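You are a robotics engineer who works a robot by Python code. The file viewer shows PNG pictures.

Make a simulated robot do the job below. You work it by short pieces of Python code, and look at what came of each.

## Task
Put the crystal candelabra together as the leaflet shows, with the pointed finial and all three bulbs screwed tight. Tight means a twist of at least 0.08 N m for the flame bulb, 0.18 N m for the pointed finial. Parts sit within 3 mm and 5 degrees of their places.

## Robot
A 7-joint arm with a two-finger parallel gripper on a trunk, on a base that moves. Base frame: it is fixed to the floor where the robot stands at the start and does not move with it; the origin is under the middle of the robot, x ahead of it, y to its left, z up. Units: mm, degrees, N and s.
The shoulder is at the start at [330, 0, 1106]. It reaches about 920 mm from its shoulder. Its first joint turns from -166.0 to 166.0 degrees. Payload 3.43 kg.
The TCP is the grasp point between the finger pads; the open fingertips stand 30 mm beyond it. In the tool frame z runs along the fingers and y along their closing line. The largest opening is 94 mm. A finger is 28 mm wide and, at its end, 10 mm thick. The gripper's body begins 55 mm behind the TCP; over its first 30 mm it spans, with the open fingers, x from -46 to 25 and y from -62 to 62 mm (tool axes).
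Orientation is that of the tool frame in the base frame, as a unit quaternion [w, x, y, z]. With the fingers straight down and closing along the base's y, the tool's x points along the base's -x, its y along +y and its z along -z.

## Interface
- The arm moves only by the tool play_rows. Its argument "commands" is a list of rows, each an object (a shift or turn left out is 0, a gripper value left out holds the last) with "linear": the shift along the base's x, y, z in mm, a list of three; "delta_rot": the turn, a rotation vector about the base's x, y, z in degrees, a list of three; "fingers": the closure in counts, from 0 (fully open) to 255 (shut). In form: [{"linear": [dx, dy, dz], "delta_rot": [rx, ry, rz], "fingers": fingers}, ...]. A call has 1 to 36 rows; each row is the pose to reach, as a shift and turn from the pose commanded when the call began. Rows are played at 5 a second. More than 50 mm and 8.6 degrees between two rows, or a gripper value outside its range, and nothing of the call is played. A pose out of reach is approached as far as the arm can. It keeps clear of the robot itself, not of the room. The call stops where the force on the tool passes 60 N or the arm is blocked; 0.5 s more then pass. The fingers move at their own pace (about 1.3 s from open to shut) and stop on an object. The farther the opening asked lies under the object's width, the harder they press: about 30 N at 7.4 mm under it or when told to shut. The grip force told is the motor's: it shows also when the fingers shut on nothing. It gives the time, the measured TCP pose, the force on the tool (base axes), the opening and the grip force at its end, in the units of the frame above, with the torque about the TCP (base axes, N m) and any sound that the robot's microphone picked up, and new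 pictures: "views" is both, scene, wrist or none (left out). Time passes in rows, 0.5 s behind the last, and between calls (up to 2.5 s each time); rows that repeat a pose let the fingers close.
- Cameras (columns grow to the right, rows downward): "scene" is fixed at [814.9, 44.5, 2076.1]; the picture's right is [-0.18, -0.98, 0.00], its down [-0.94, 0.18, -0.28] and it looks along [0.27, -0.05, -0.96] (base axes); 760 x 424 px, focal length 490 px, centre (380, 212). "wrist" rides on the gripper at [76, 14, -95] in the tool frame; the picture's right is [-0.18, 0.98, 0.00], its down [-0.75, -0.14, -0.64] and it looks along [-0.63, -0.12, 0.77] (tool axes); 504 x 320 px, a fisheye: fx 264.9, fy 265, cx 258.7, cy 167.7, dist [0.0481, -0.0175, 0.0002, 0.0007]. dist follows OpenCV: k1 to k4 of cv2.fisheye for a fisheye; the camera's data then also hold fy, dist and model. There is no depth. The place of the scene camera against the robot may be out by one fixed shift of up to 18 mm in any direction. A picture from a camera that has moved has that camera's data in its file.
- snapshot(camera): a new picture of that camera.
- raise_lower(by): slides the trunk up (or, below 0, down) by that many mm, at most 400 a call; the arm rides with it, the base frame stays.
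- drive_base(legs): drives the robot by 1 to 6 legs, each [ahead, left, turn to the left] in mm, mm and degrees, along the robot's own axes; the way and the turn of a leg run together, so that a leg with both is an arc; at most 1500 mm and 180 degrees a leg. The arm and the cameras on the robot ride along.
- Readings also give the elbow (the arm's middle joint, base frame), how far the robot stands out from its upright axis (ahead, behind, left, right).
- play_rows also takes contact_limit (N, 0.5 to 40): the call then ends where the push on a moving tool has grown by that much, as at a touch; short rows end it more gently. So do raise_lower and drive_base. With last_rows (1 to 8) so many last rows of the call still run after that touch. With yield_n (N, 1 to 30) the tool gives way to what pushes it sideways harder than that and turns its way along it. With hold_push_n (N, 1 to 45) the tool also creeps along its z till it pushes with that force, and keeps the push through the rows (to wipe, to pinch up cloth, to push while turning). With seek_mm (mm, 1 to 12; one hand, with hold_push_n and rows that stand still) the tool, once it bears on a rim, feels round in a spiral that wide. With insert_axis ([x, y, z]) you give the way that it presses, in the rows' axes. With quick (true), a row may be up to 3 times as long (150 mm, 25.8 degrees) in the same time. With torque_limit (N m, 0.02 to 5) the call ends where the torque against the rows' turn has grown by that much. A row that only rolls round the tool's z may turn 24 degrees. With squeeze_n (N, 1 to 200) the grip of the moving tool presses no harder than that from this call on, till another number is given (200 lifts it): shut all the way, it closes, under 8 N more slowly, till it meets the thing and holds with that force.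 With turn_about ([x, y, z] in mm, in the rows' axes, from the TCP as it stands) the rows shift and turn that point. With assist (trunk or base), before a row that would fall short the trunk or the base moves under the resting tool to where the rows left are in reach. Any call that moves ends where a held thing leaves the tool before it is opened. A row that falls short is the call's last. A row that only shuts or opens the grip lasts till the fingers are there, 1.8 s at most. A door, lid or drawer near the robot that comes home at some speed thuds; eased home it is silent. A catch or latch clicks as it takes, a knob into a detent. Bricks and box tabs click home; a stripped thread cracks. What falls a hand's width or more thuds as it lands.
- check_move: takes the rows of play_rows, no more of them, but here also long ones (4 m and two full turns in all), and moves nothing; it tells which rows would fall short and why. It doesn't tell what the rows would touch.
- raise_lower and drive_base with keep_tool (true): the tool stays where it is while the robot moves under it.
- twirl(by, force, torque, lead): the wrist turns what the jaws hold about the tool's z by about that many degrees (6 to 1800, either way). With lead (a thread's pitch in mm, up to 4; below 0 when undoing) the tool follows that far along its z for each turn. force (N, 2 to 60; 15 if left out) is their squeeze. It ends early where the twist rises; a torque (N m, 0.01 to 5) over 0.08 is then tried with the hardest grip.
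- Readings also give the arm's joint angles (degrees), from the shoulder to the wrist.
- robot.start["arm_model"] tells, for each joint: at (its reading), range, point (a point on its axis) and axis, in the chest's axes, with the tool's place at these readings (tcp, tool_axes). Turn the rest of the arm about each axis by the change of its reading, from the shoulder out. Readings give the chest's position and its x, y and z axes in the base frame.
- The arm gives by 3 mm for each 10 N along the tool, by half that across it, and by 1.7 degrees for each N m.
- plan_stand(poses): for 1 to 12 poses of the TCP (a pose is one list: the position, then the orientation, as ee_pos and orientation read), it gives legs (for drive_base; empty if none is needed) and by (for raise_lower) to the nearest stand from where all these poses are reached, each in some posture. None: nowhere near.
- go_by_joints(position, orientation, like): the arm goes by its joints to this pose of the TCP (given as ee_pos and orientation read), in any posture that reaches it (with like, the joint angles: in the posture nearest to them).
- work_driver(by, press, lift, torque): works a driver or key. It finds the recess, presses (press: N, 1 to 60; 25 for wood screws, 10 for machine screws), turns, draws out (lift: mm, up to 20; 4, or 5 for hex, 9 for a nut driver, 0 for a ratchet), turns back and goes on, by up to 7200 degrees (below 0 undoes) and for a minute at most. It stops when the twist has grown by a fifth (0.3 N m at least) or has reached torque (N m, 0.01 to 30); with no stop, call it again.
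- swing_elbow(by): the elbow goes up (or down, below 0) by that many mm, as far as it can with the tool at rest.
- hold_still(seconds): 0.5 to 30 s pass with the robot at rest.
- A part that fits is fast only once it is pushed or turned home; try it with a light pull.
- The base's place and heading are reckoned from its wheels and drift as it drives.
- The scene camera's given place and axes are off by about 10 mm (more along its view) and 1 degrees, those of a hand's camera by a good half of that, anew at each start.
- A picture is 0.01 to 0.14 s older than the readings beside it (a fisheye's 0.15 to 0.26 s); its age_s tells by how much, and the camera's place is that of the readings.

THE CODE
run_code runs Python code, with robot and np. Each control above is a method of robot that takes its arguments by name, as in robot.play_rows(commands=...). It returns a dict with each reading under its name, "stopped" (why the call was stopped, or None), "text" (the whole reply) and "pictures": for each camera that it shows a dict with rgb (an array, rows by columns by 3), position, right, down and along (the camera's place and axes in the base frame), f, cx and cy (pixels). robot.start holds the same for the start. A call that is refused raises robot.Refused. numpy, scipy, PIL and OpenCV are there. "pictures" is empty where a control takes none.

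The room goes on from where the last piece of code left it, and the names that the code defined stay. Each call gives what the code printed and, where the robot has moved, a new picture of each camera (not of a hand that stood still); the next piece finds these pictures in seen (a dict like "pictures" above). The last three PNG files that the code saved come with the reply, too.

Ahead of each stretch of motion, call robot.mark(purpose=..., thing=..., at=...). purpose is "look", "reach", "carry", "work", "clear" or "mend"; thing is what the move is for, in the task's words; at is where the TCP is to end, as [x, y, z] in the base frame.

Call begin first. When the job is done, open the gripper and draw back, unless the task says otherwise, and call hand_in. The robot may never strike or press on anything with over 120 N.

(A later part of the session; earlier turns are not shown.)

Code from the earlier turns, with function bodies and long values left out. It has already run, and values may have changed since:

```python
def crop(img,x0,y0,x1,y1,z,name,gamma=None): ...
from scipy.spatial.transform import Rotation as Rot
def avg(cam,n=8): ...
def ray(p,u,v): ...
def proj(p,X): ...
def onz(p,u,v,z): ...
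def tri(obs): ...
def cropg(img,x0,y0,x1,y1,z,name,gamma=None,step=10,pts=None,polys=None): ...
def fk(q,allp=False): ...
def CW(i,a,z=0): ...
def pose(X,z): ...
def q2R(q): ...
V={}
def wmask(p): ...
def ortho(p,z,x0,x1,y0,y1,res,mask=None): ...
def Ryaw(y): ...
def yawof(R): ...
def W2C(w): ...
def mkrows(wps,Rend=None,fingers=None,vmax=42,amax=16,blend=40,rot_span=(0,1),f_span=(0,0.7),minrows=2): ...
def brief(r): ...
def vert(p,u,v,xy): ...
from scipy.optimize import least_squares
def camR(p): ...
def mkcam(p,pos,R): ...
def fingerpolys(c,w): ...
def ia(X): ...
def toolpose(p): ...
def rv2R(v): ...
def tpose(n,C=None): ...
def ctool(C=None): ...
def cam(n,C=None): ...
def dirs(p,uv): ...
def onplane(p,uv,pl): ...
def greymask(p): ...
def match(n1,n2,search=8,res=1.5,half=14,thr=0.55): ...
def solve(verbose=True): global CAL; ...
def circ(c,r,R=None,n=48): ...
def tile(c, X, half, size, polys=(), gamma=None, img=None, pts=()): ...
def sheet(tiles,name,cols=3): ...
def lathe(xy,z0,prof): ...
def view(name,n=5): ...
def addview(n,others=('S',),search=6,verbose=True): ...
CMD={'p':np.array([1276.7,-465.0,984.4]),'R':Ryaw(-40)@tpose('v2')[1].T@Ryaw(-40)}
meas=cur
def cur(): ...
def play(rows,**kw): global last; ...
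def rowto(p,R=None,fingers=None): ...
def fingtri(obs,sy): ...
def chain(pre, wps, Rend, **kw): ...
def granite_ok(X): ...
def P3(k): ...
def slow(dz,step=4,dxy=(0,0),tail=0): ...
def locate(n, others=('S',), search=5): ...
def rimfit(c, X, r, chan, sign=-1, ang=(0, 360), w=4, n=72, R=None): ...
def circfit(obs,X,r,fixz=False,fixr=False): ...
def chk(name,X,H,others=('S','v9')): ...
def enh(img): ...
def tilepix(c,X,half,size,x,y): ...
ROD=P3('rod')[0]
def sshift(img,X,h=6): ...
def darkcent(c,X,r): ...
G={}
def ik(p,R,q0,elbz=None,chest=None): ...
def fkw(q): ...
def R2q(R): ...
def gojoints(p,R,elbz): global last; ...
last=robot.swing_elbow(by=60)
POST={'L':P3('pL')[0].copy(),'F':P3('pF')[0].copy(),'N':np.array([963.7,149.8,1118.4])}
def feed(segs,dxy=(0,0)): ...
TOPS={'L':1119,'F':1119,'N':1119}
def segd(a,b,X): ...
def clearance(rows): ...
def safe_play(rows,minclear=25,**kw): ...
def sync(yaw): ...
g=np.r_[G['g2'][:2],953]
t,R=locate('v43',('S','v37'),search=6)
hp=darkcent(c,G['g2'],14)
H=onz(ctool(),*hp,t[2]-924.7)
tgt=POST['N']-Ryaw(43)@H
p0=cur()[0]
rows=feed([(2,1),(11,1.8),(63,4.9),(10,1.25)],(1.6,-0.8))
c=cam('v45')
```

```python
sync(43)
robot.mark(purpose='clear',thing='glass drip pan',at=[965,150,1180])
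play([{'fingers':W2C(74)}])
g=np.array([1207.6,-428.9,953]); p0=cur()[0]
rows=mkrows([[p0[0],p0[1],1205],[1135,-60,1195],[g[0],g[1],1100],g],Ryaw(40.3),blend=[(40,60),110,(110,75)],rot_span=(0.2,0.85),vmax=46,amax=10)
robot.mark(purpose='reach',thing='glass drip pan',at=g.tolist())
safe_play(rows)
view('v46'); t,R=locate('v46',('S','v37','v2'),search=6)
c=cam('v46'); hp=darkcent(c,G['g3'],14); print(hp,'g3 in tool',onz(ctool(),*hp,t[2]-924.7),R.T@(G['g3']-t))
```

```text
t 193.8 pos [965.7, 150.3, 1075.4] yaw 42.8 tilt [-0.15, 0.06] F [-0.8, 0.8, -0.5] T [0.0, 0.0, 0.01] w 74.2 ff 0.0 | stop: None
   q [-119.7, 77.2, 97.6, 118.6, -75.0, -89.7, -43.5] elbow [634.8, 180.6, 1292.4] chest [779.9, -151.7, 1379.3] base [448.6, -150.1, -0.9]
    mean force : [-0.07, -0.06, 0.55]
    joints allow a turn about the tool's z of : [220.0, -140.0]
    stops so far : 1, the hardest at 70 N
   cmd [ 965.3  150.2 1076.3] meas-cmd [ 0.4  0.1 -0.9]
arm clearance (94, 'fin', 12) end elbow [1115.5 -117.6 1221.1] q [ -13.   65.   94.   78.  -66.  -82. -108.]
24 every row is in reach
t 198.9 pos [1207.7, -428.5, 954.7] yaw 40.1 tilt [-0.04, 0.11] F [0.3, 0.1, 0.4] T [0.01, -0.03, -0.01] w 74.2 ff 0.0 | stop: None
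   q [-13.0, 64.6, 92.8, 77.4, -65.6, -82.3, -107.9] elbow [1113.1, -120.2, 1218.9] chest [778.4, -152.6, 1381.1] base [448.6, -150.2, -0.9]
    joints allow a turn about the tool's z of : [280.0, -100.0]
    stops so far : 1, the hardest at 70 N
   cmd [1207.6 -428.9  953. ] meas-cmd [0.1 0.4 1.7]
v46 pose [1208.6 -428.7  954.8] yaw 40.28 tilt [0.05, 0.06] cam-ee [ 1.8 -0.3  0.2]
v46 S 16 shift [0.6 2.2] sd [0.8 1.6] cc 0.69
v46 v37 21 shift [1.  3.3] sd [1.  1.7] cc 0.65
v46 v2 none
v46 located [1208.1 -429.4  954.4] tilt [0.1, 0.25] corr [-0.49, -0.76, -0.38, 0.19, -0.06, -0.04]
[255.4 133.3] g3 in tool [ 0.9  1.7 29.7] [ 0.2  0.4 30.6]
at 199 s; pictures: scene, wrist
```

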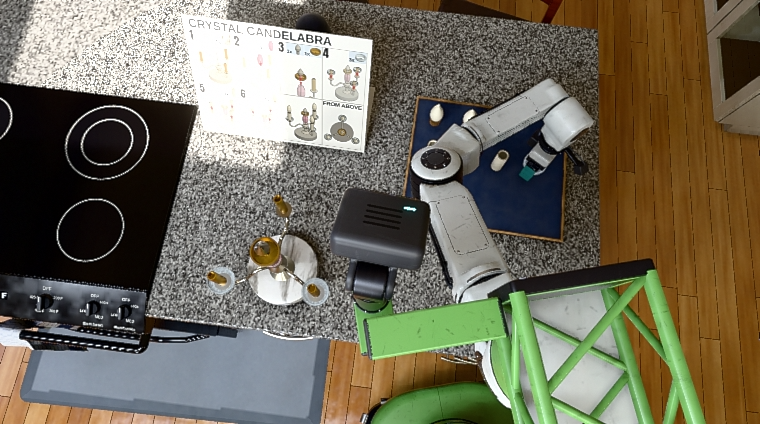

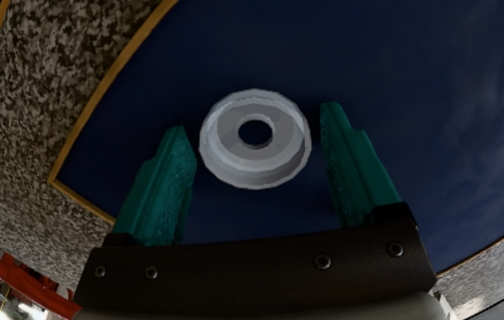

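```python
play([{'linear':[-1,0.5,-1],'fingers':255},{'linear':[-1,0.5,-1],'fingers':255}]+[{'linear':[-1,0.5,-1]}]*3)
view('v47'); t,R=locate('v47',('S','v37'),search=6)
c=cam('v47'); hp=darkcent(c,G['g3'],14); H=onz(ctool(),*hp,t[2]-924.7); print(hp,H)
assert 54<last['gripper_width']<60 and last['finger_force']>10
tgt=POST['F']-Ryaw(73)@H; tgt[2]=1157; p0=cur()[0]
rows=chain([{'linear':[0,0,z]} for z in (2,7)],[[p0[0],p0[1],1130],[1190,-60,1205],[tgt[0],tgt[1],1215],tgt],Ryaw(73),blend=[(80,120),110,(70,35)],rot_span=(0.15,0.8),vmax=46,amax=9)
clearance(rows+[dict(rows[-1],linear=(np.array(rows[-1]['linear'])-[0,0,z]).tolist()) for z in (40,82)])
robot.mark(purpose='carry',thing='glass drip pan',at=[tgt[0],tgt[1],1075])
safe_play(rows)
d=chk('v48',POST['F'],H,('S','v9'))
c=cam('v48'); cropg(c['rgb'],185,40,325,205,7,'a.png',polys=[proj(c,circ(POST['F'],8.3)),proj(c,circ(np.r_[POST['F'][:2],1043],17.7))],pts=[hp])
```

```text
t 200.2 pos [1206.8, -427.2, 953.4] yaw 40.1 tilt [-0.04, 0.11] F [-1.8, 0.4, 2.1] T [0.02, -0.03, 0.01] w 56.1 ff 16.9 | stop: None
   q [-13.3, 64.5, 92.9, 77.8, -65.4, -82.3, -108.0] elbow [1111.1, -119.1, 1221.6] chest [778.3, -152.5, 1381.1] base [448.6, -150.1, -0.9]
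    mean force : [-0.06, -0.02, 0.81]
    joints allow a turn about the tool's z of : [280.0, -100.0]
    stops so far : 1, the hardest at 70 N
   cmd [1206.6 -428.4  952. ] meas-cmd [0.2 1.2 1.4]
v47 pose [1207.5 -427.3  953.9] yaw 40.31 tilt [0.03, 0.13] cam-ee [ 1.4 -0.2  1. ]
v47 S 13 shift [-1.3 -4. ] sd [0.7 1.8] cc 0.72
v47 v37 17 shift [-1.2 -4.3] sd [0.9 1.9] cc 0.66
v47 located [1206.4 -428.3  952.9] tilt [0.04, 0.18] corr [-1.11, -1.05, -1.01, 0.05, -0.01, -0.07]
[253.7 136.3] [ 0.1  0.5 28.2]
arm clearance (45, 'fin', 26) end elbow [ 828.3  199.6 1269.7] q [-89.  72.  84.  85. -71. -94. -69.]
arm clearance (93, 'fin', 14) end elbow [ 832.5  209.8 1312. ] q [ -88.   78.   79.   87.  -77. -100.  -71.]
25 every row is in reach
t 205.8 pos [1159.0, 192.8, 1157.1] yaw 73.0 tilt [-0.02, -0.16] F [-0.5, -0.3, -0.6] T [0.02, 0.01, 0.04] w 56.1 ff 17.4 | stop: None
   q [-88.6, 81.4, 82.9, 87.6, -81.1, -96.6, -71.9] elbow [831.1, 211.3, 1330.9] chest [778.3, -152.3, 1381.2] base [448.6, -150.1, -0.9]
    joints allow a turn about the tool's z of : [80.0, -100.0]
    stops so far : 1, the hardest at 70 N
   cmd [1158.6  194.8 1157. ] meas-cmd [ 0.4 -2.   0.1]
v48 pose [1158.6  192.6 1156.9] yaw 73.06 tilt [0.0, -0.27] cam-ee [-0.8 -0.3 -0.4]
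v48 S 60 shift [-0.9  0.4] sd [0.2 0.2] cc 0.83
v48 v9 17 shift [-0.8  0.4] sd [0.2 0.3] cc 0.84
v48 located [1157.9  192.6 1157. ] tilt [-0.04, -0.15] corr [-0.69, -0.08, 0.11, 0.12, 0.05, 0.05]
target in tool [-2.4  0.5 39. ] err [-2.5 -0. ] world corr [0.7 2.3]
at 206 s; pictures: scene, wrist, a.png
```

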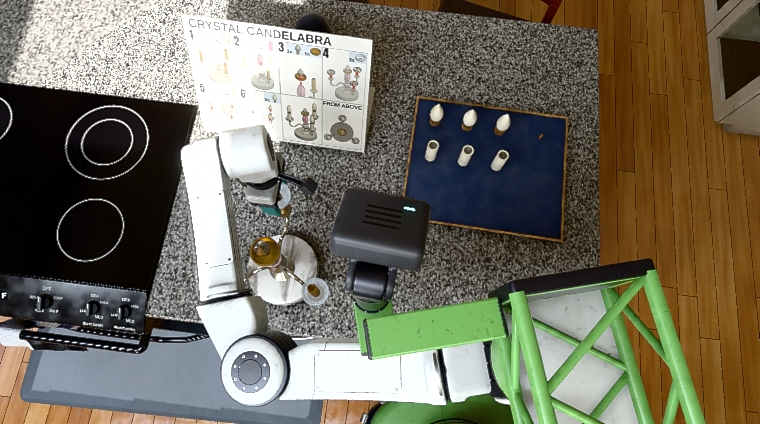

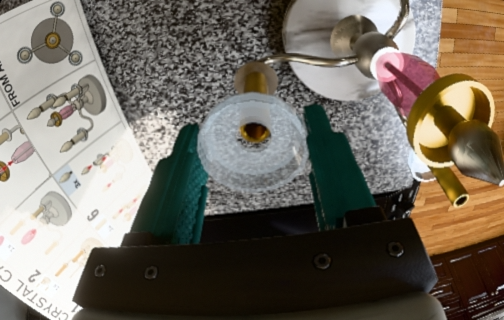

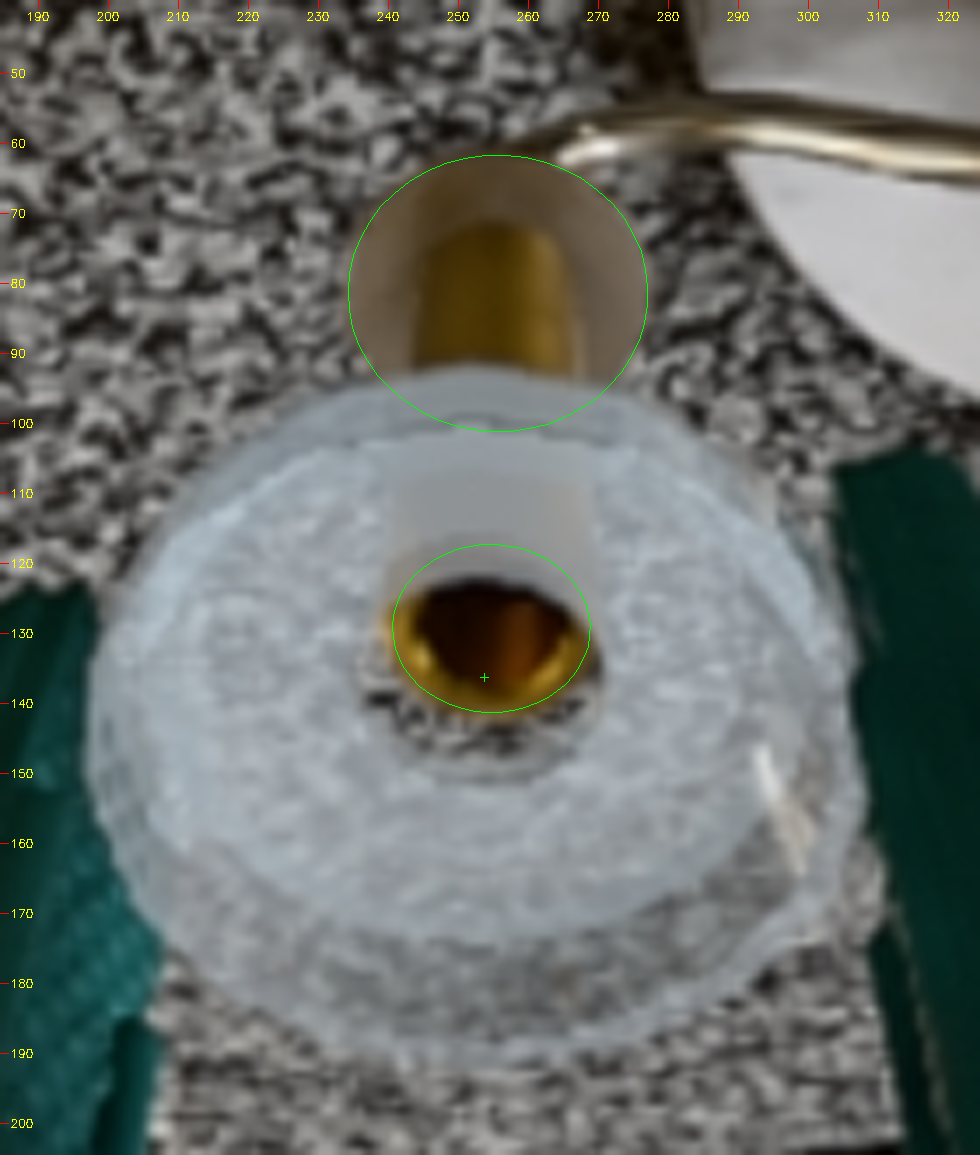

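```python
rows=feed([(2,1),(11,1.8),(65,5),(10,1.25)],(0.7,2.1))
play(rows,contact_limit=5)
d=chk('v49',POST['F'],H,('S','v9'))
c=cam('v49'); cropg(c['rgb'],185,60,325,250,5,'a.png',polys=[proj(c,circ(np.r_[POST['F'][:2],1043],17.7))],pts=[hp])
cS=cam('S'); c37=cam('v37'); SL={}
for k,(a,b) in dict(s1=((433.3,145),(241,157.5)),s2=((467.7,150),None),s3=((502.5,155),(94,120.5))).items():
    ob=[(cS,*a)]+([(c37,*b)] if b else [(cam('v1'),321.3,136)]); X=tri(ob)[0]
    ns={'s1':('S','v37','v9','v33'),'s2':('S','v1','v33'),'s3':('S','v1','v37','v24','v25')}[k]
    ob=[(cam(n),*darkcent(cam(n),X,11.5)) for n in ns]; SL[k],e=tri(ob); print(k,X,SL[k],e)
ts=[]
for k,n in (('s1','v37'),('s1','v9'),('s2','v1'),('s2','v18'),('s3','v37'),('s3','v25'),('s3','v24'),('s2','v39')):
    X=SL[k]; ts.append(tile(cam(n),X-[0,0,35],45,400,[circ(X,13),circ(X,9.5),circ([X[0],X[1],922.5],13)],gamma=.8))
sheet(ts,'b.png',4)
```

```text
t 208.6 pos [1158.4, 196.6, 1135.1] yaw 72.9 tilt [-0.46, -0.34] F [-2.0, -2.8, -0.6] T [-0.07, 0.05, 0.0] w 56.0 ff 17.2 | stop: stopped in row 11: the force on the tool changed by as much as was asked; the commanded pose now lies on the row's line, as far along as the tool got
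   q [-88.5, 79.4, 84.0, 86.3, -79.3, -95.7, -70.5] elbow [830.0, 212.8, 1316.3] chest [778.3, -152.4, 1381.2] base [448.6, -150.1, -0.9]
    joints allow a turn about the tool's z of : [140.0, -110.0]
    stops so far : 1, the hardest at 70 N
    stopped in row 11 : the force on the tool changed by as much as was asked; the commanded pose now lies on the row's line, as far along as the tool got
   (command re-synced)
v49 pose [1158.5  196.5 1134.7] yaw 72.93 tilt [-0.46, -0.33] cam-ee [ 0.2 -0.1 -0.8]
v49 S 53 shift [1.1 0.6] sd [0.3 0.6] cc 0.88
v49 v9 17 shift [1.1 0.1] sd [0.4 0.6] cc 0.85
v49 located [1158.5  196.1 1135.7] tilt [-0.3, -0.18] corr [-0.0, -0.45, 1.0, 0.15, -0.16, 0.04]
target in tool [ 1.2 -0.  17.7] err [ 1.1 -0.6] world corr [ 0.2 -1.2]
s1 [1273.7 -173.5  993.6] [1270.7 -170.8  996.1] [1.83, 1.25, 3.7, 3.35]
s2 [1248.8 -254.3  987.8] [1248.1 -253.5  989. ] [0.67, 0.12, 0.62]
s3 [1223.5 -334.7  987.5] [1221.7 -334.   988.4] [0.4, 0.36, 0.34, 1.07, 0.73]
at 209 s; pictures: scene, wrist, a.png, b.png
```

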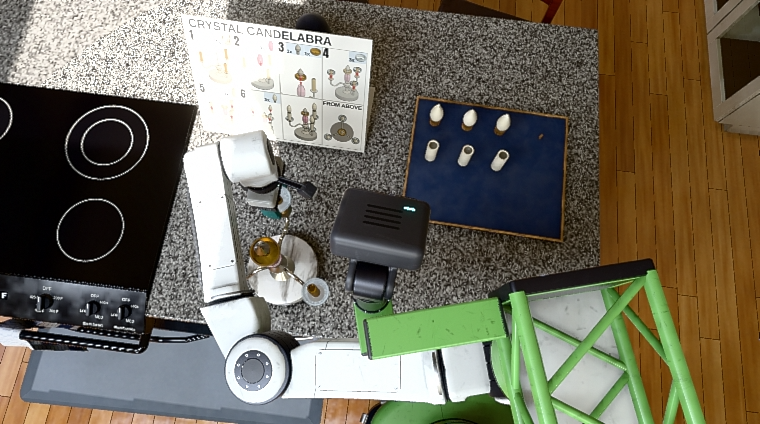

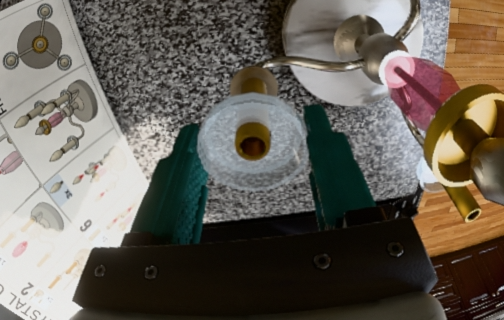

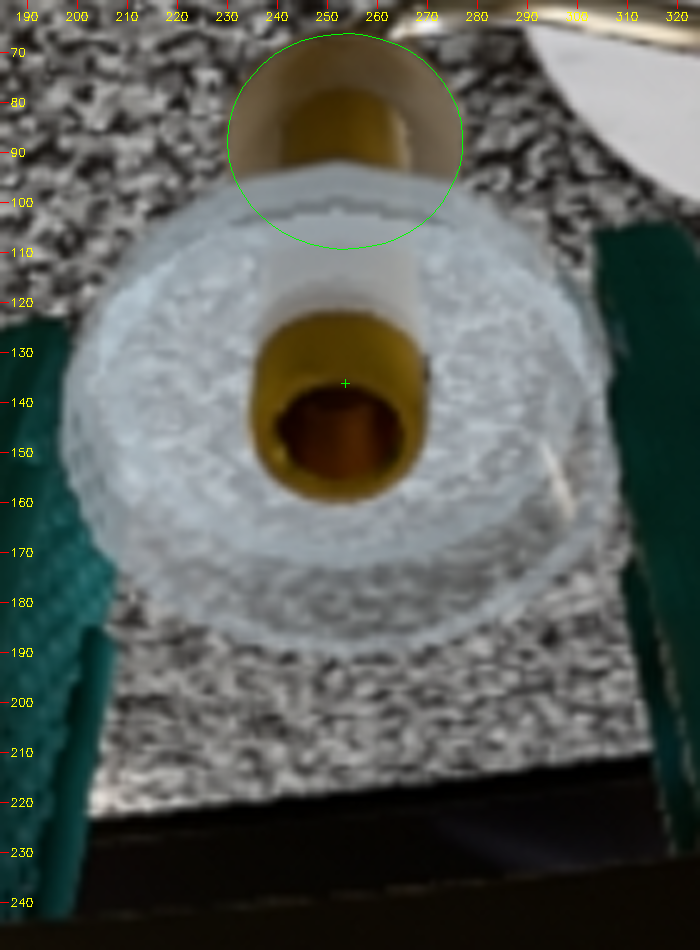

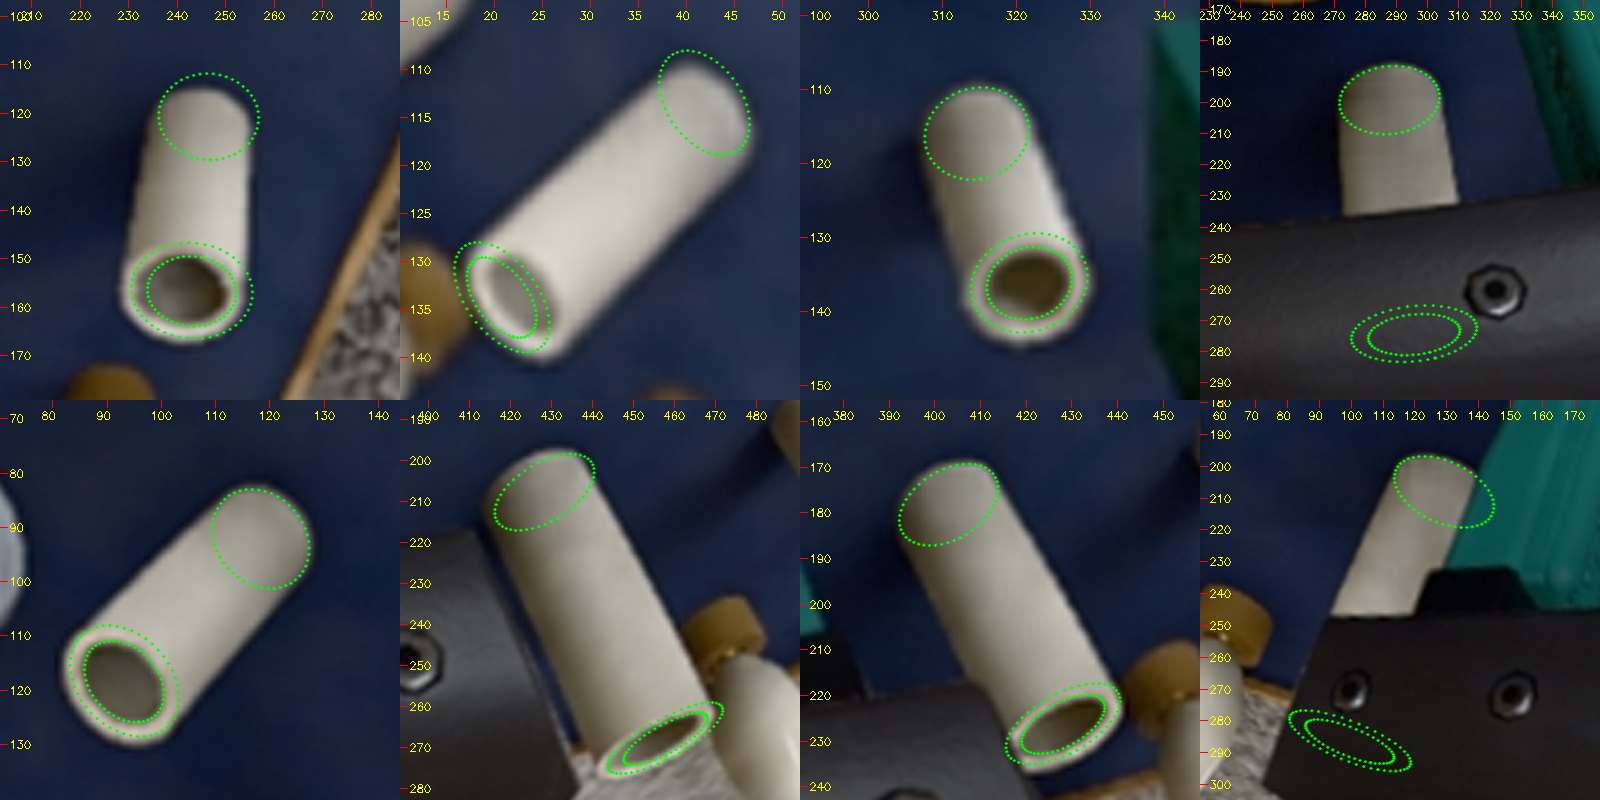

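```python
rows=feed([(4,2),(52,4.9),(10,1.25)],(-0.6,-1.3))
play(rows,contact_limit=5)
d=chk('v50',POST['F'],H,('S','v9'))
c=cam('v50'); cropg(c['rgb'],185,60,325,250,5,'a.png',polys=[proj(c,circ(np.r_[POST['F'][:2],1043],17.7))],pts=[hp])
```

```text
t 213.1 pos [1157.9, 196.5, 1075.4] yaw 72.8 tilt [-0.34, -0.11] F [-0.3, -1.1, -0.3] T [-0.08, 0.01, 0.0] w 56.0 ff 16.9 | stop: stopped in row 20: the force on the tool changed by as much as was asked; the commanded pose now lies on the row's line, as far along as the tool got
   q [-88.8, 75.0, 87.8, 84.8, -75.1, -91.1, -69.5] elbow [825.5, 202.6, 1285.5] chest [778.2, -152.0, 1381.0] base [448.6, -150.2, -0.9]
    joints allow a turn about the tool's z of : [240.0, -110.0]
    stops so far : 1, the hardest at 70 N
    stopped in row 20 : the force on the tool changed by as much as was asked; the commanded pose now lies on the row's line, as far along as the tool got
   (command re-synced)
v50 pose [1158.3  196.4 1075.7] yaw 73.02 tilt [-0.36, -0.28] cam-ee [ 0.7 -0.3  0.6]
v50 S 30 shift [ 0.3 -0.9] sd [0.2 0.1] cc 0.88
v50 v9 14 shift [ 0.4 -1. ] sd [0.2 0.2] cc 0.83
v50 located [1158.5  195.6 1076. ] tilt [-0.36, -0.29] corr [0.26, -0.77, 0.28, -0.01, 0.0, -0.06]
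target in tool [  1.1   0.4 -42. ] err [ 1.  -0.1] world corr [-0.2 -1. ]
at 213 s; pictures: scene, wrist, a.png
```

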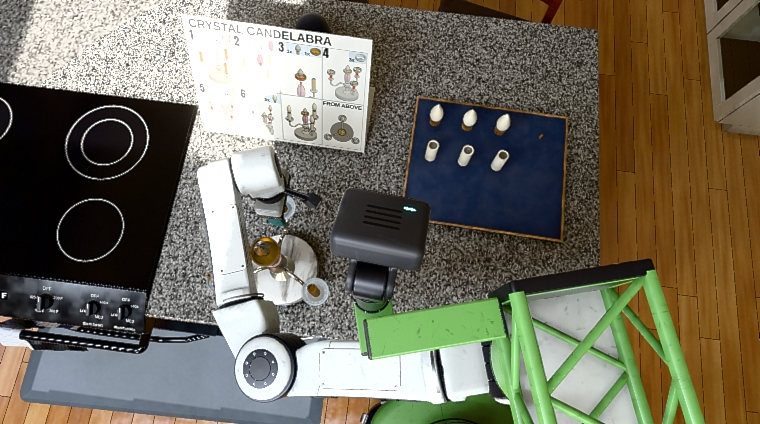

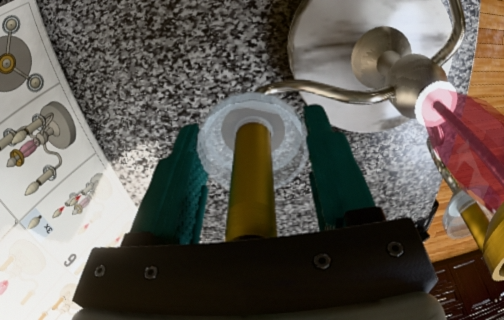

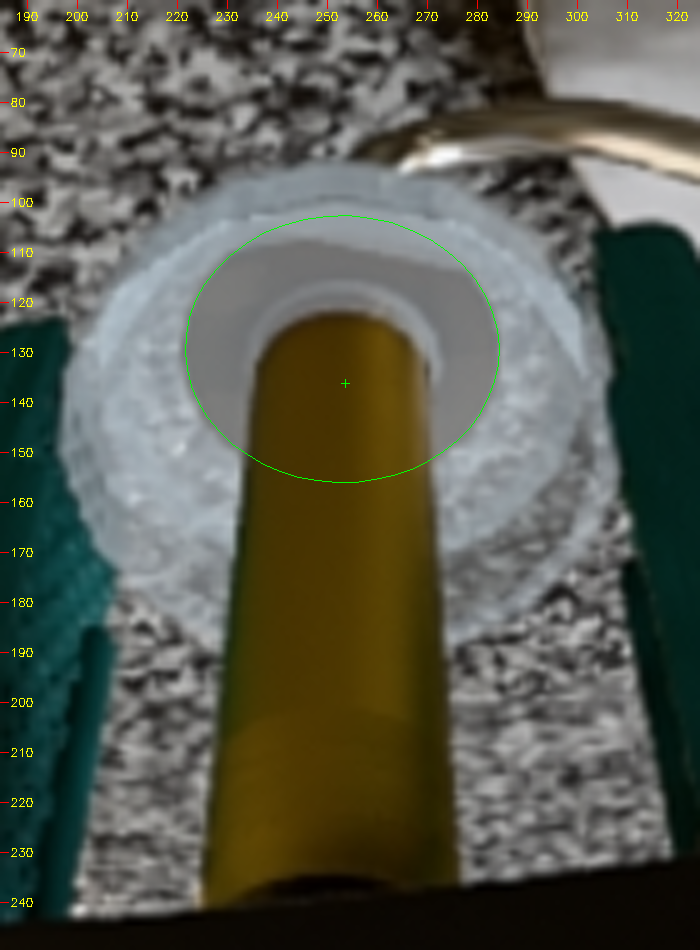

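```python
LTR,e=tri([(cam('S'),372,39.5),(cam('v1'),444.3,278),(cam('v9'),51.5,286)]); print('leaflet top right',LTR,e)
POST['card']=LTR; TOPS['card']=LTR[2]
SL={'s1':np.array([1274.2,-172.9,990]),'s2':np.array([1248.3,-253.6,990]),'s3':np.array([1222.1,-334.3,990])}
sync(73)
robot.mark(purpose='clear',thing='glass drip pan',at=[1158,195,1180])
play([{'fingers':W2C(70)}])
g=np.r_[SL['s1'][:2],972]; p0=cur()[0]
rows=mkrows([[p0[0],p0[1],1215],[1205,10,1205],[g[0],g[1],1120],g],Ryaw(10),W2C(50),blend=[(45,60),70,(80,70)],rot_span=(0.3,0.85),f_span=(0.35,1),vmax=46,amax=10)
robot.mark(purpose='reach',thing='candle sleeve',at=g.tolist())
safe_play(rows)
view('v51'); t,R=locate('v51',('S','v37','v9'),search=6)
c=cam('v51'); X=SL['s1']; print(R.T@(X-t))
cropg(c['rgb'],200,85,310,235,7,'a.png',polys=[proj(c,circ(X,13.3)),proj(c,circ(X,9.5)),proj(c,circ([X[0],X[1],921.5],13.3))])
```

```text
leaflet top right [1458.2  -55.5 1179.8] [0.42, 0.75, 1.09]
t 213.8 pos [1156.7, 196.7, 1077.0] yaw 72.9 tilt [-0.2, 0.28] F [0.0, -0.4, 0.4] T [0.0, -0.01, -0.03] w 69.9 ff 0.1 | stop: None
   q [-89.0, 75.2, 87.9, 85.3, -74.7, -91.1, -69.9] elbow [828.5, 203.2, 1286.3] chest [778.2, -151.9, 1381.0] base [448.6, -150.1, -0.9]
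    mean force : [0.33, -0.94, -0.23]
    joints allow a turn about the tool's z of : [240.0, -110.0]
    stops so far : 1, the hardest at 70 N
   cmd [1158.5  195.6 1076. ] meas-cmd [-1.8  1.1  1. ]
arm clearance (54, 'fin', 0) end elbow [1044.6   59.4 1228.7] q [-46.  66.  94.  83. -67. -84. -50.]
19 every row is in reach
t 218.2 pos [1274.3, -174.0, 970.9] yaw 9.8 tilt [0.31, 0.37] F [0.4, 0.1, 0.2] T [-0.01, -0.01, 0.01] w 49.7 ff 0.1 | stop: None
   q [-45.7, 65.9, 93.6, 82.9, -66.0, -83.9, -50.2] elbow [1043.2, 58.1, 1224.7] chest [778.2, -152.1, 1381.3] base [448.6, -150.2, -0.9]
    joints allow a turn about the tool's z of : [220.0, -150.0]
    stops so far : 1, the hardest at 70 N
   cmd [1274.2 -172.9  972. ] meas-cmd [ 0.1 -1.1 -1.1]
v51 pose [1274.5 -173.3  970.6] yaw 10.05 tilt [0.21, 0.34] cam-ee [ 0.3  1.5 -0.6]
v51 S 18 shift [-0.3 -0. ] sd [0.3 0.4] cc 0.87
v51 v37 9 shift [-0.6  0.5] sd [0.5 0.5] cc 0.84
v51 v9 9 shift [-0.1 -0.5] sd [0.2 0.2] cc 0.90
v51 located [1274.4 -173.2  970.2] tilt [0.21, 0.36] corr [-0.07, 0.05, -0.37, 0.02, -0.0, -0.03]
[  0.    0.5 -19.8]
at 218 s; pictures: scene, wrist, a.png
```

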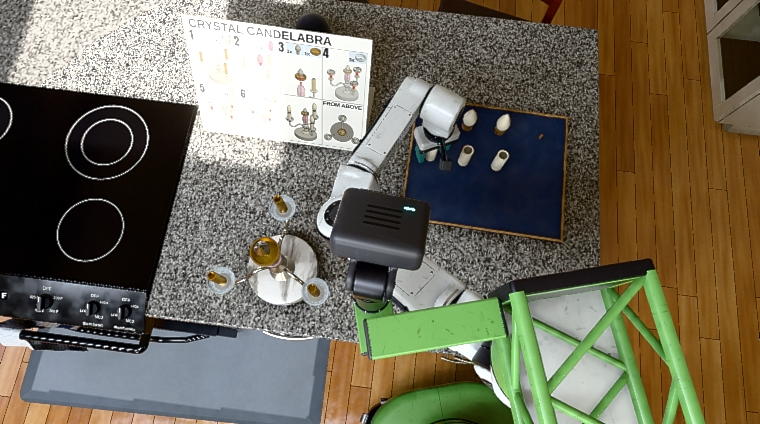

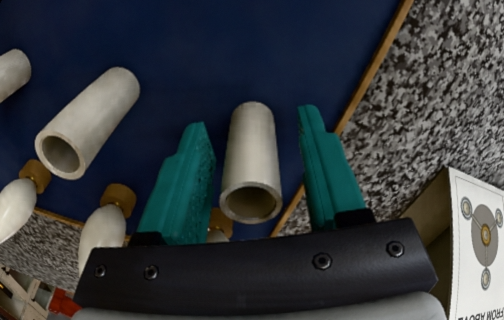

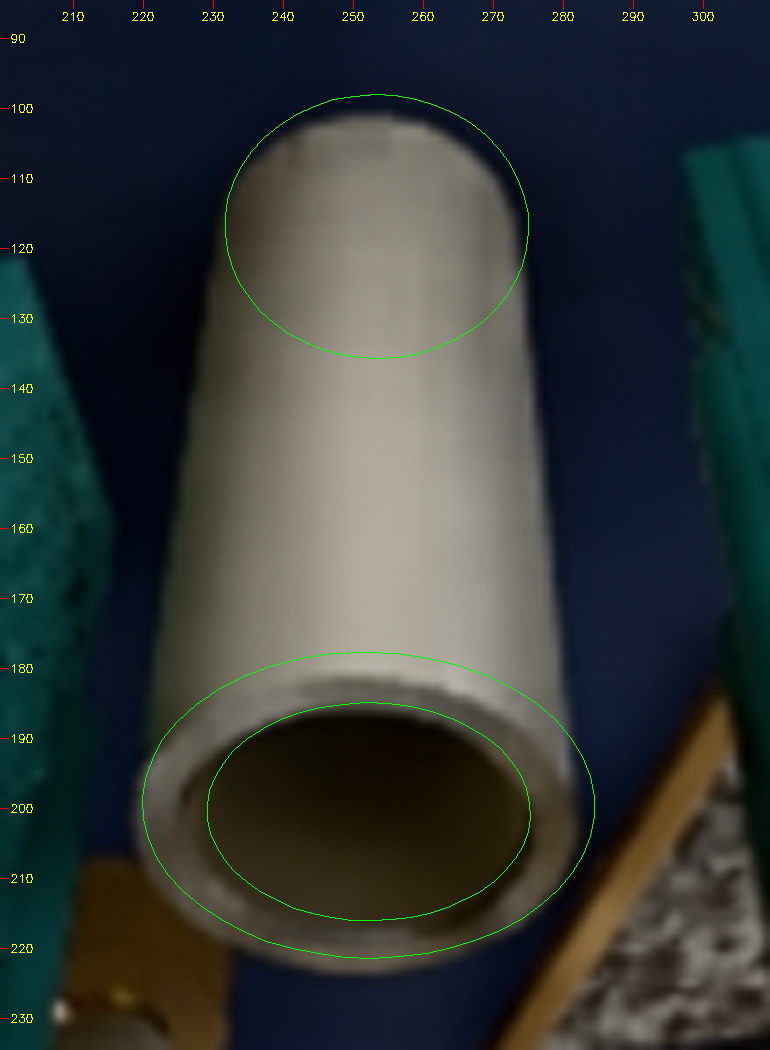

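```python
c=cam('v51')
print('s2 top',tri([(c,*darkcent(c,SL['s2'],12)),(cam('v1'),321.3,136.6),(cam('S'),467.7,150)]))
print('s1 top',tri([(c,250.3,202),(cam('v37'),241,157.5),(cam('S'),433.3,145),(cam('v9'),22.2,134.5)]))
play([{'linear':[0.6,-0.3,0.8]},{'linear':[0.6,-0.3,0.8],'fingers':255}])
view('v52'); t,R=locate('v52',('S','v51'),search=5)
ct=ctool(); cT=mkcam(V['v52'],ct['position'],camR(ct))
def sleeve_in_tool(cT,zb,x0=0,name='a.png'):
    uvb=rimfit(cT,[x0,0,zb],13.1,[1,1,1],ang=(-65,75),w=5); b,eb=circfit([(cT,uvb)],np.array([x0,0,zb]),13.1,True,True)
    uvt=rimfit(cT,[x0,0,zb-68.5],13.1,[1,1,1],ang=(125,245),w=5); tp,et=circfit([(cT,uvt)],np.array([x0,0,zb-68.5]),13.1,True,True)
    print('bottom',b,eb,'top',tp,et)
    cropg(cT['rgb'],200,55,310,235,6,name,polys=[proj(cT,circ(b[:3],13.1)),proj(cT,circ(tp[:3],13.1))]); return b[:3],tp[:3]
Hb,Ht=sleeve_in_tool(cT,t[2]-922)
```

```text
s2 top (array([1249.1, -254.4,  987.8]), [0.39, 0.29, 0.29])
s1 top (array([1276.1, -173.9,  989.8]), [0.9, 0.46, 1.0, 1.11])
t 219.8 pos [1274.9, -174.0, 973.0] yaw 9.8 tilt [0.21, 0.25] F [-0.3, 0.5, 1.0] T [-0.02, 0.0, -0.02] w 25.8 ff 17.2 | stop: None
   q [-45.6, 65.9, 93.5, 82.8, -66.0, -84.0, -50.1] elbow [1043.4, 58.3, 1227.2] chest [778.2, -152.0, 1381.3] base [448.6, -150.1, -0.9]
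    joints allow a turn about the tool's z of : [220.0, -150.0]
    stops so far : 1, the hardest at 70 N
   cmd [1274.8 -173.2  972.8] meas-cmd [ 0.1 -0.8  0.2]
v52 pose [1275.5 -173.3  972.5] yaw 10.00 tilt [0.2, 0.33] cam-ee [ 1.1  1.5 -1. ]
v52 S 19 shift [-1.7 -0.9] sd [0.4 1.5] cc 0.89
v52 v51 23 shift [-1.6  1.7] sd [0.6 1.7] cc 0.97
v52 located [1274.7 -173.5  971.5] tilt [0.14, 0.3] corr [-0.77, -0.26, -1.03, -0.03, 0.06, 0.06]
bottom [-0.9  0.4 49.5 13.1] 0.21 top [ -0.3   0.4 -19.1  13.1] 0.36
at 220 s; pictures: scene, wrist, a.png
```

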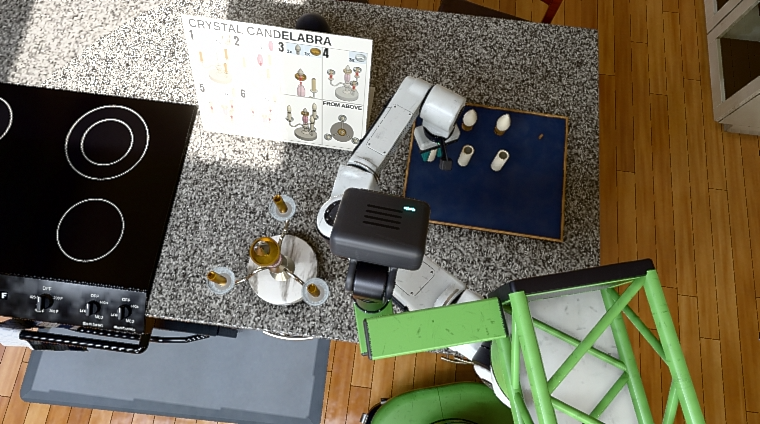

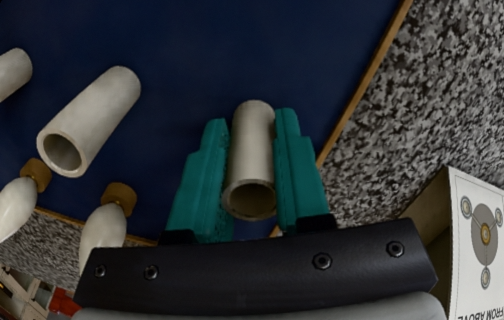

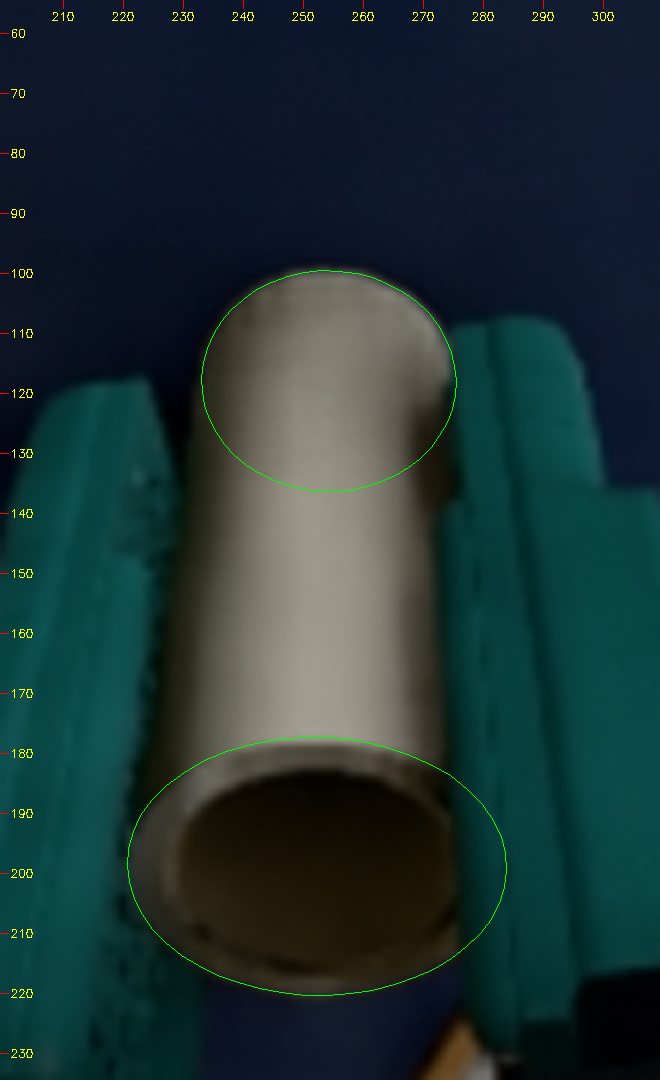

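```python
H=np.array([-0.6,0.4,49.5])
tgt=POST['L']-Ryaw(10)@H; tgt[2]=1176; p0=cur()[0]
rows=chain([{'linear':[0,0,z]} for z in (2,6,12)],[[p0[0],p0[1],1160],[1150,250,1245],[tgt[0],tgt[1],1240],tgt],Ryaw(10),blend=[(90,120),70,(40,35)],vmax=46,amax=9)
P=np.array([r['linear'] for r in rows])+p0; print(np.c_[P,np.hypot(P[:,0]-ROD[0],P[:,1]-ROD[1])][-10:])
robot.mark(purpose='carry',thing='candle sleeve',at=[tgt[0],tgt[1],1097])
safe_play(rows)
d=chk('v53',POST['L'],H,('S','v9'))
c=cam('v53'); cropg(c['rgb'],195,30,315,230,6,'b.png',polys=[proj(c,circ(POST['L']-[0,0,z],8.9)) for z in (0,35,71)])
Hb,Ht=sleeve_in_tool(mkcam(V['v53'],ct['position'],camR(ct)),49.5)
```

```text
[[1173.4  170.6 1229.   138.1]
 [1158.9  212.1 1236.9  112. ]
 [1135.6  249.9 1241.7   90.2]
 [1104.   281.5 1243.1   77.2]
 [1067.7  307.3 1241.8   81.4]
 [1036.7  328.9 1236.9  101.2]
 [1022.3  338.9 1214.3  113.5]
 [1021.6  339.4 1193.1  114.2]
 [1021.6  339.4 1180.3  114.2]
 [1021.6  339.4 1176.   114.2]]
arm clearance (89, 'N', 0) end elbow [ 726.9  209.7 1306.9] q [-105.   77.   72.   79.  -73. -105.   19.]
26 every row is in reach
t 225.5 pos [1023.4, 340.8, 1174.7] yaw 10.0 tilt [-0.02, 0.23] F [-0.3, -0.7, 0.4] T [-0.01, -0.01, -0.01] w 25.8 ff 18.0 | stop: None
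   q [-105.9, 85.2, 83.2, 78.8, -83.7, -95.7, 16.9] elbow [719.3, 215.0, 1355.4] chest [778.7, -151.5, 1379.4] base [448.6, -150.1, -0.9]
    joints allow a turn about the tool's z of : [150.0, -190.0]
    stops so far : 1, the hardest at 70 N
   cmd [1021.6  339.4 1176. ] meas-cmd [ 1.8  1.4 -1.3]
v53 pose [1023.2  340.1 1174.5] yaw 10.00 tilt [-0.1, 0.22] cam-ee [-0.5 -1.3 -0.3]
v53 S 64 shift [ 0.  -0.2] sd [0.7 0.4] cc 0.88
v53 v9 51 shift [ 0.2 -0.4] sd [1.3 0.7] cc 0.90
v53 located [1022.8  339.7 1175. ] tilt [-0.04, 0.25] corr [-0.37, -0.4, 0.46, 0.03, -0.06, 0.05]
target in tool [ 0.6 -0.  56.3] err [ 1.2 -0.4] world corr [-1.1 -0.6]
code38:17: RuntimeWarning: invalid value encountered in divide
  lo,hi=max(0,j-3),min(len(s),j+4); ww=np.maximum(g[lo:hi],0); out.append((L[lo:hi]*ww[:,None]).sum(0)/ww.sum()); g0.append(g[j])
bottom [-0.9  0.3 49.5 13.1] 0.17 top [ -2.2   2.2 -19.   13.1] 2.68
at 225 s; pictures: scene, wrist, b.png, a.png
```

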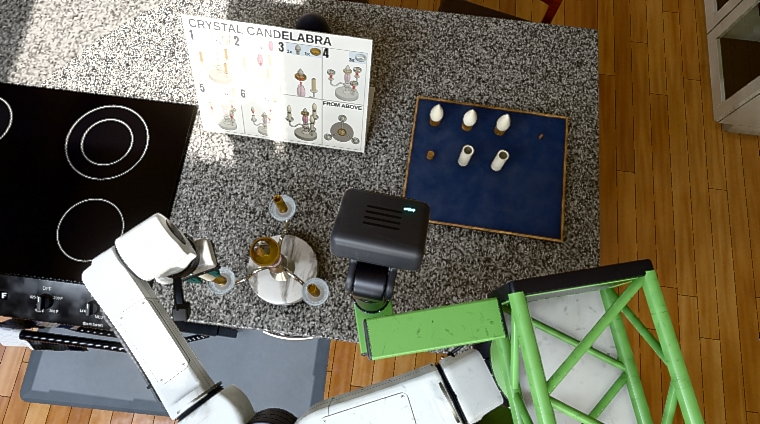

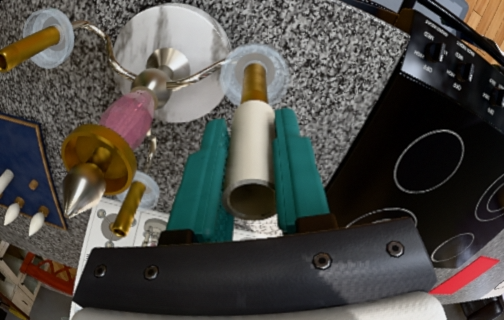

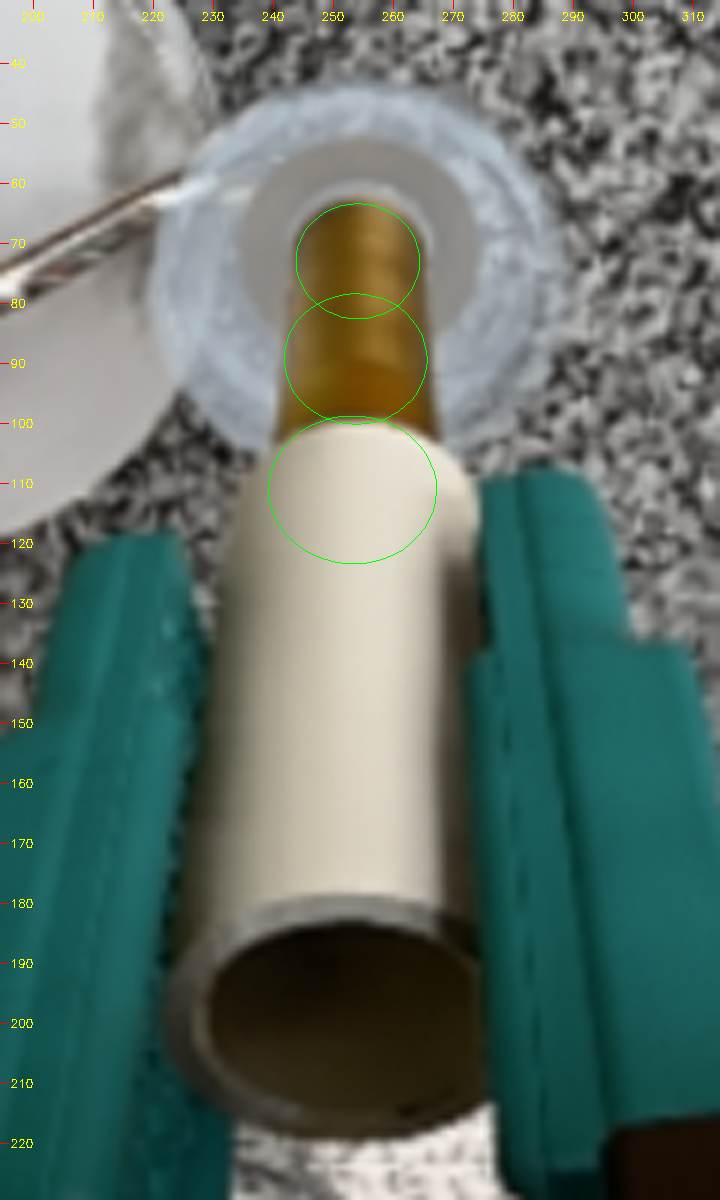

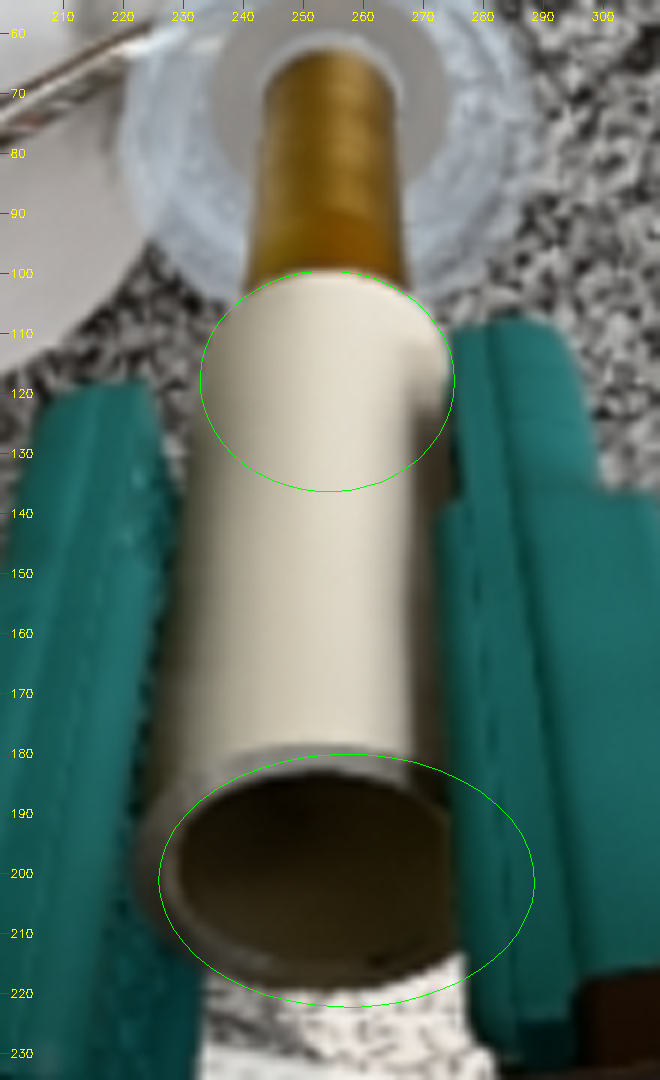

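```python
play(feed([(2,1),(12,2),(60,4.7),(12,1.3)],(-0.9,-0.2)),contact_limit=6)
d=chk('v54',POST['L'],H,('S','v9'))
c=cam('v54'); cropg(c['rgb'],185,55,325,235,6,'a.png',polys=[proj(c,circ(POST['L'],8.3))])
```

```text
t 230.3 pos [1021.5, 339.5, 1109.3] yaw 9.9 tilt [0.2, 0.36] F [3.2, 3.1, 0.0] T [0.03, -0.01, 0.03] w 25.8 ff 17.8 | stop: stopped in row 22: the force on the tool changed by as much as was asked; the commanded pose now lies on the row's line, as far along as the tool got
   q [-106.7, 79.7, 86.8, 78.5, -79.1, -90.6, 17.7] elbow [716.2, 211.6, 1315.0] chest [778.4, -151.1, 1380.2] base [448.6, -150.1, -0.9]
    joints allow a turn about the tool's z of : [150.0, -200.0]
    stops so far : 1, the hardest at 70 N
    stopped in row 22 : the force on the tool changed by as much as was asked; the commanded pose now lies on the row's line, as far along as the tool got
   (command re-synced)
v54 pose [1021.2  339.4 1108.8] yaw 9.98 tilt [0.27, 0.31] cam-ee [-0.7 -0.2 -1. ]
v54 S 66 shift [-0.3 -0.1] sd [0.2 0.1] cc 0.89
v54 v9 41 shift [-0.3 -0.1] sd [0.2 0.3] cc 0.91
v54 located [1020.6  339.  1109.1] tilt [0.33, 0.36] corr [-0.54, -0.36, 0.29, 0.05, -0.06, 0.0]
target in tool [-1.7  0.6 -9.6] err [-1.1  0.2] world corr [1.  0.4]
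at 230 s; pictures: scene, wrist, a.png
```

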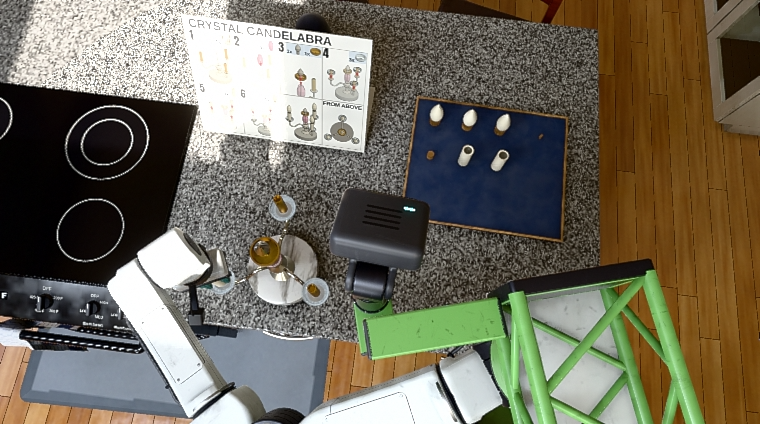

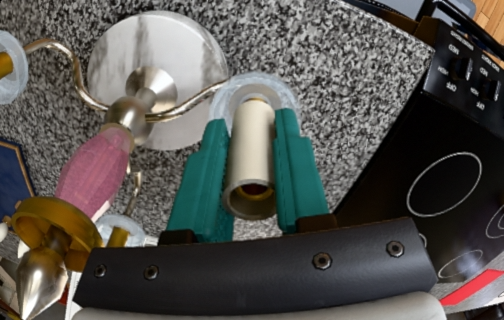

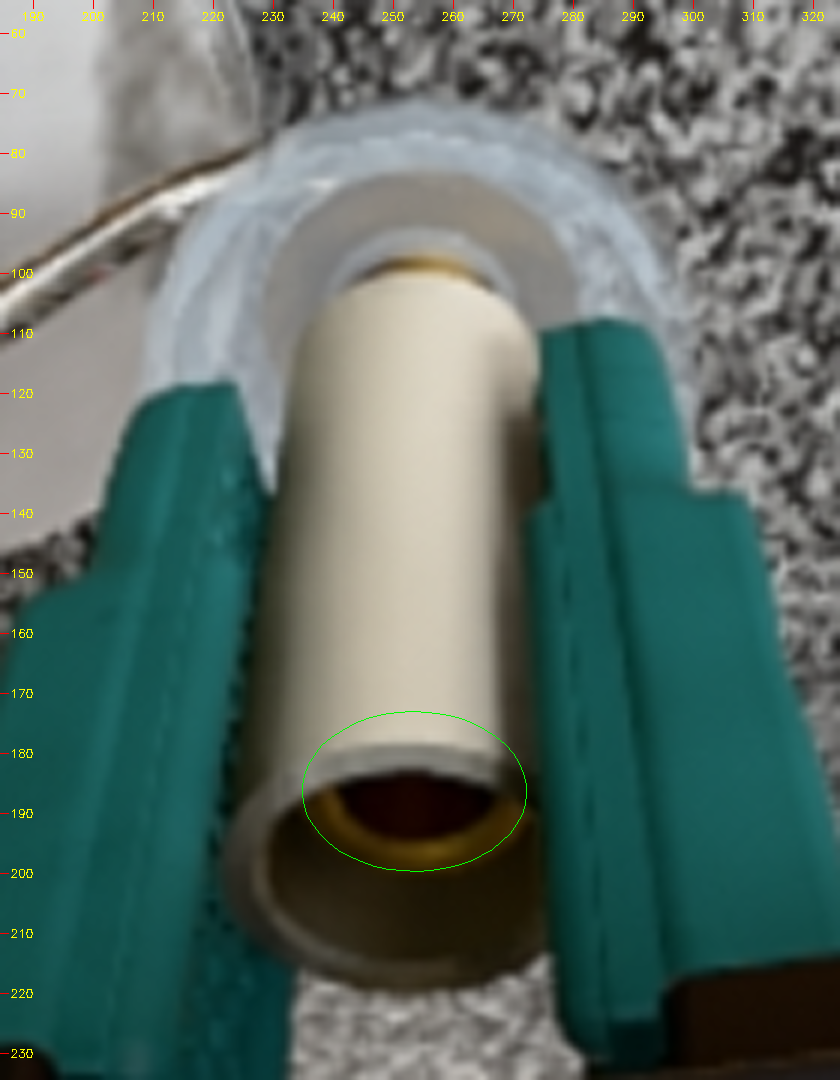

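```python
play(feed([(10,2.5),(10,1.25)],(0.9,0.7)),contact_limit=6)
d=chk('v55',POST['L'],H,('S','v9'))
c=cam('v55'); cropg(c['rgb'],185,55,325,235,6,'a.png',polys=[proj(c,circ(POST['L'],8.3))])
```

```text
t 232.5 pos [1020.7, 339.2, 1098.3] yaw 9.9 tilt [0.09, 0.24] F [-0.3, 0.8, 2.2] T [-0.02, 0.02, 0.04] w 25.8 ff 17.7 | stop: stopped in row 9: the force on the tool changed by as much as was asked; the commanded pose now lies on the row's line, as far along as the tool got
   q [-106.5, 78.7, 87.2, 78.0, -78.2, -90.1, 18.0] elbow [715.5, 209.0, 1308.9] chest [778.3, -151.3, 1380.1] base [448.6, -150.2, -0.9]
    joints allow a turn about the tool's z of : [150.0, -200.0]
    stops so far : 1, the hardest at 70 N
    stopped in row 9 : the force on the tool changed by as much as was asked; the commanded pose now lies on the row's line, as far along as the tool got
   (command re-synced)
v55 pose [1021.1  339.2 1097.9] yaw 9.98 tilt [0.15, 0.34] cam-ee [ 0.7  0.1 -0.7]
v55 S 65 shift [ 0.1 -0.4] sd [0.3 0.3] cc 0.88
v55 v9 40 shift [ 0.2 -0.4] sd [0.4 0.5] cc 0.89
v55 located [1021.   339.2 1098.3] tilt [0.18, 0.3] corr [-0.05, -0.05, 0.35, -0.04, -0.03, -0.0]
target in tool [ -1.3   0.6 -20.4] err [-0.7  0.2] world corr [0.7 0.3]
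at 233 s; pictures: scene, wrist, a.png
```

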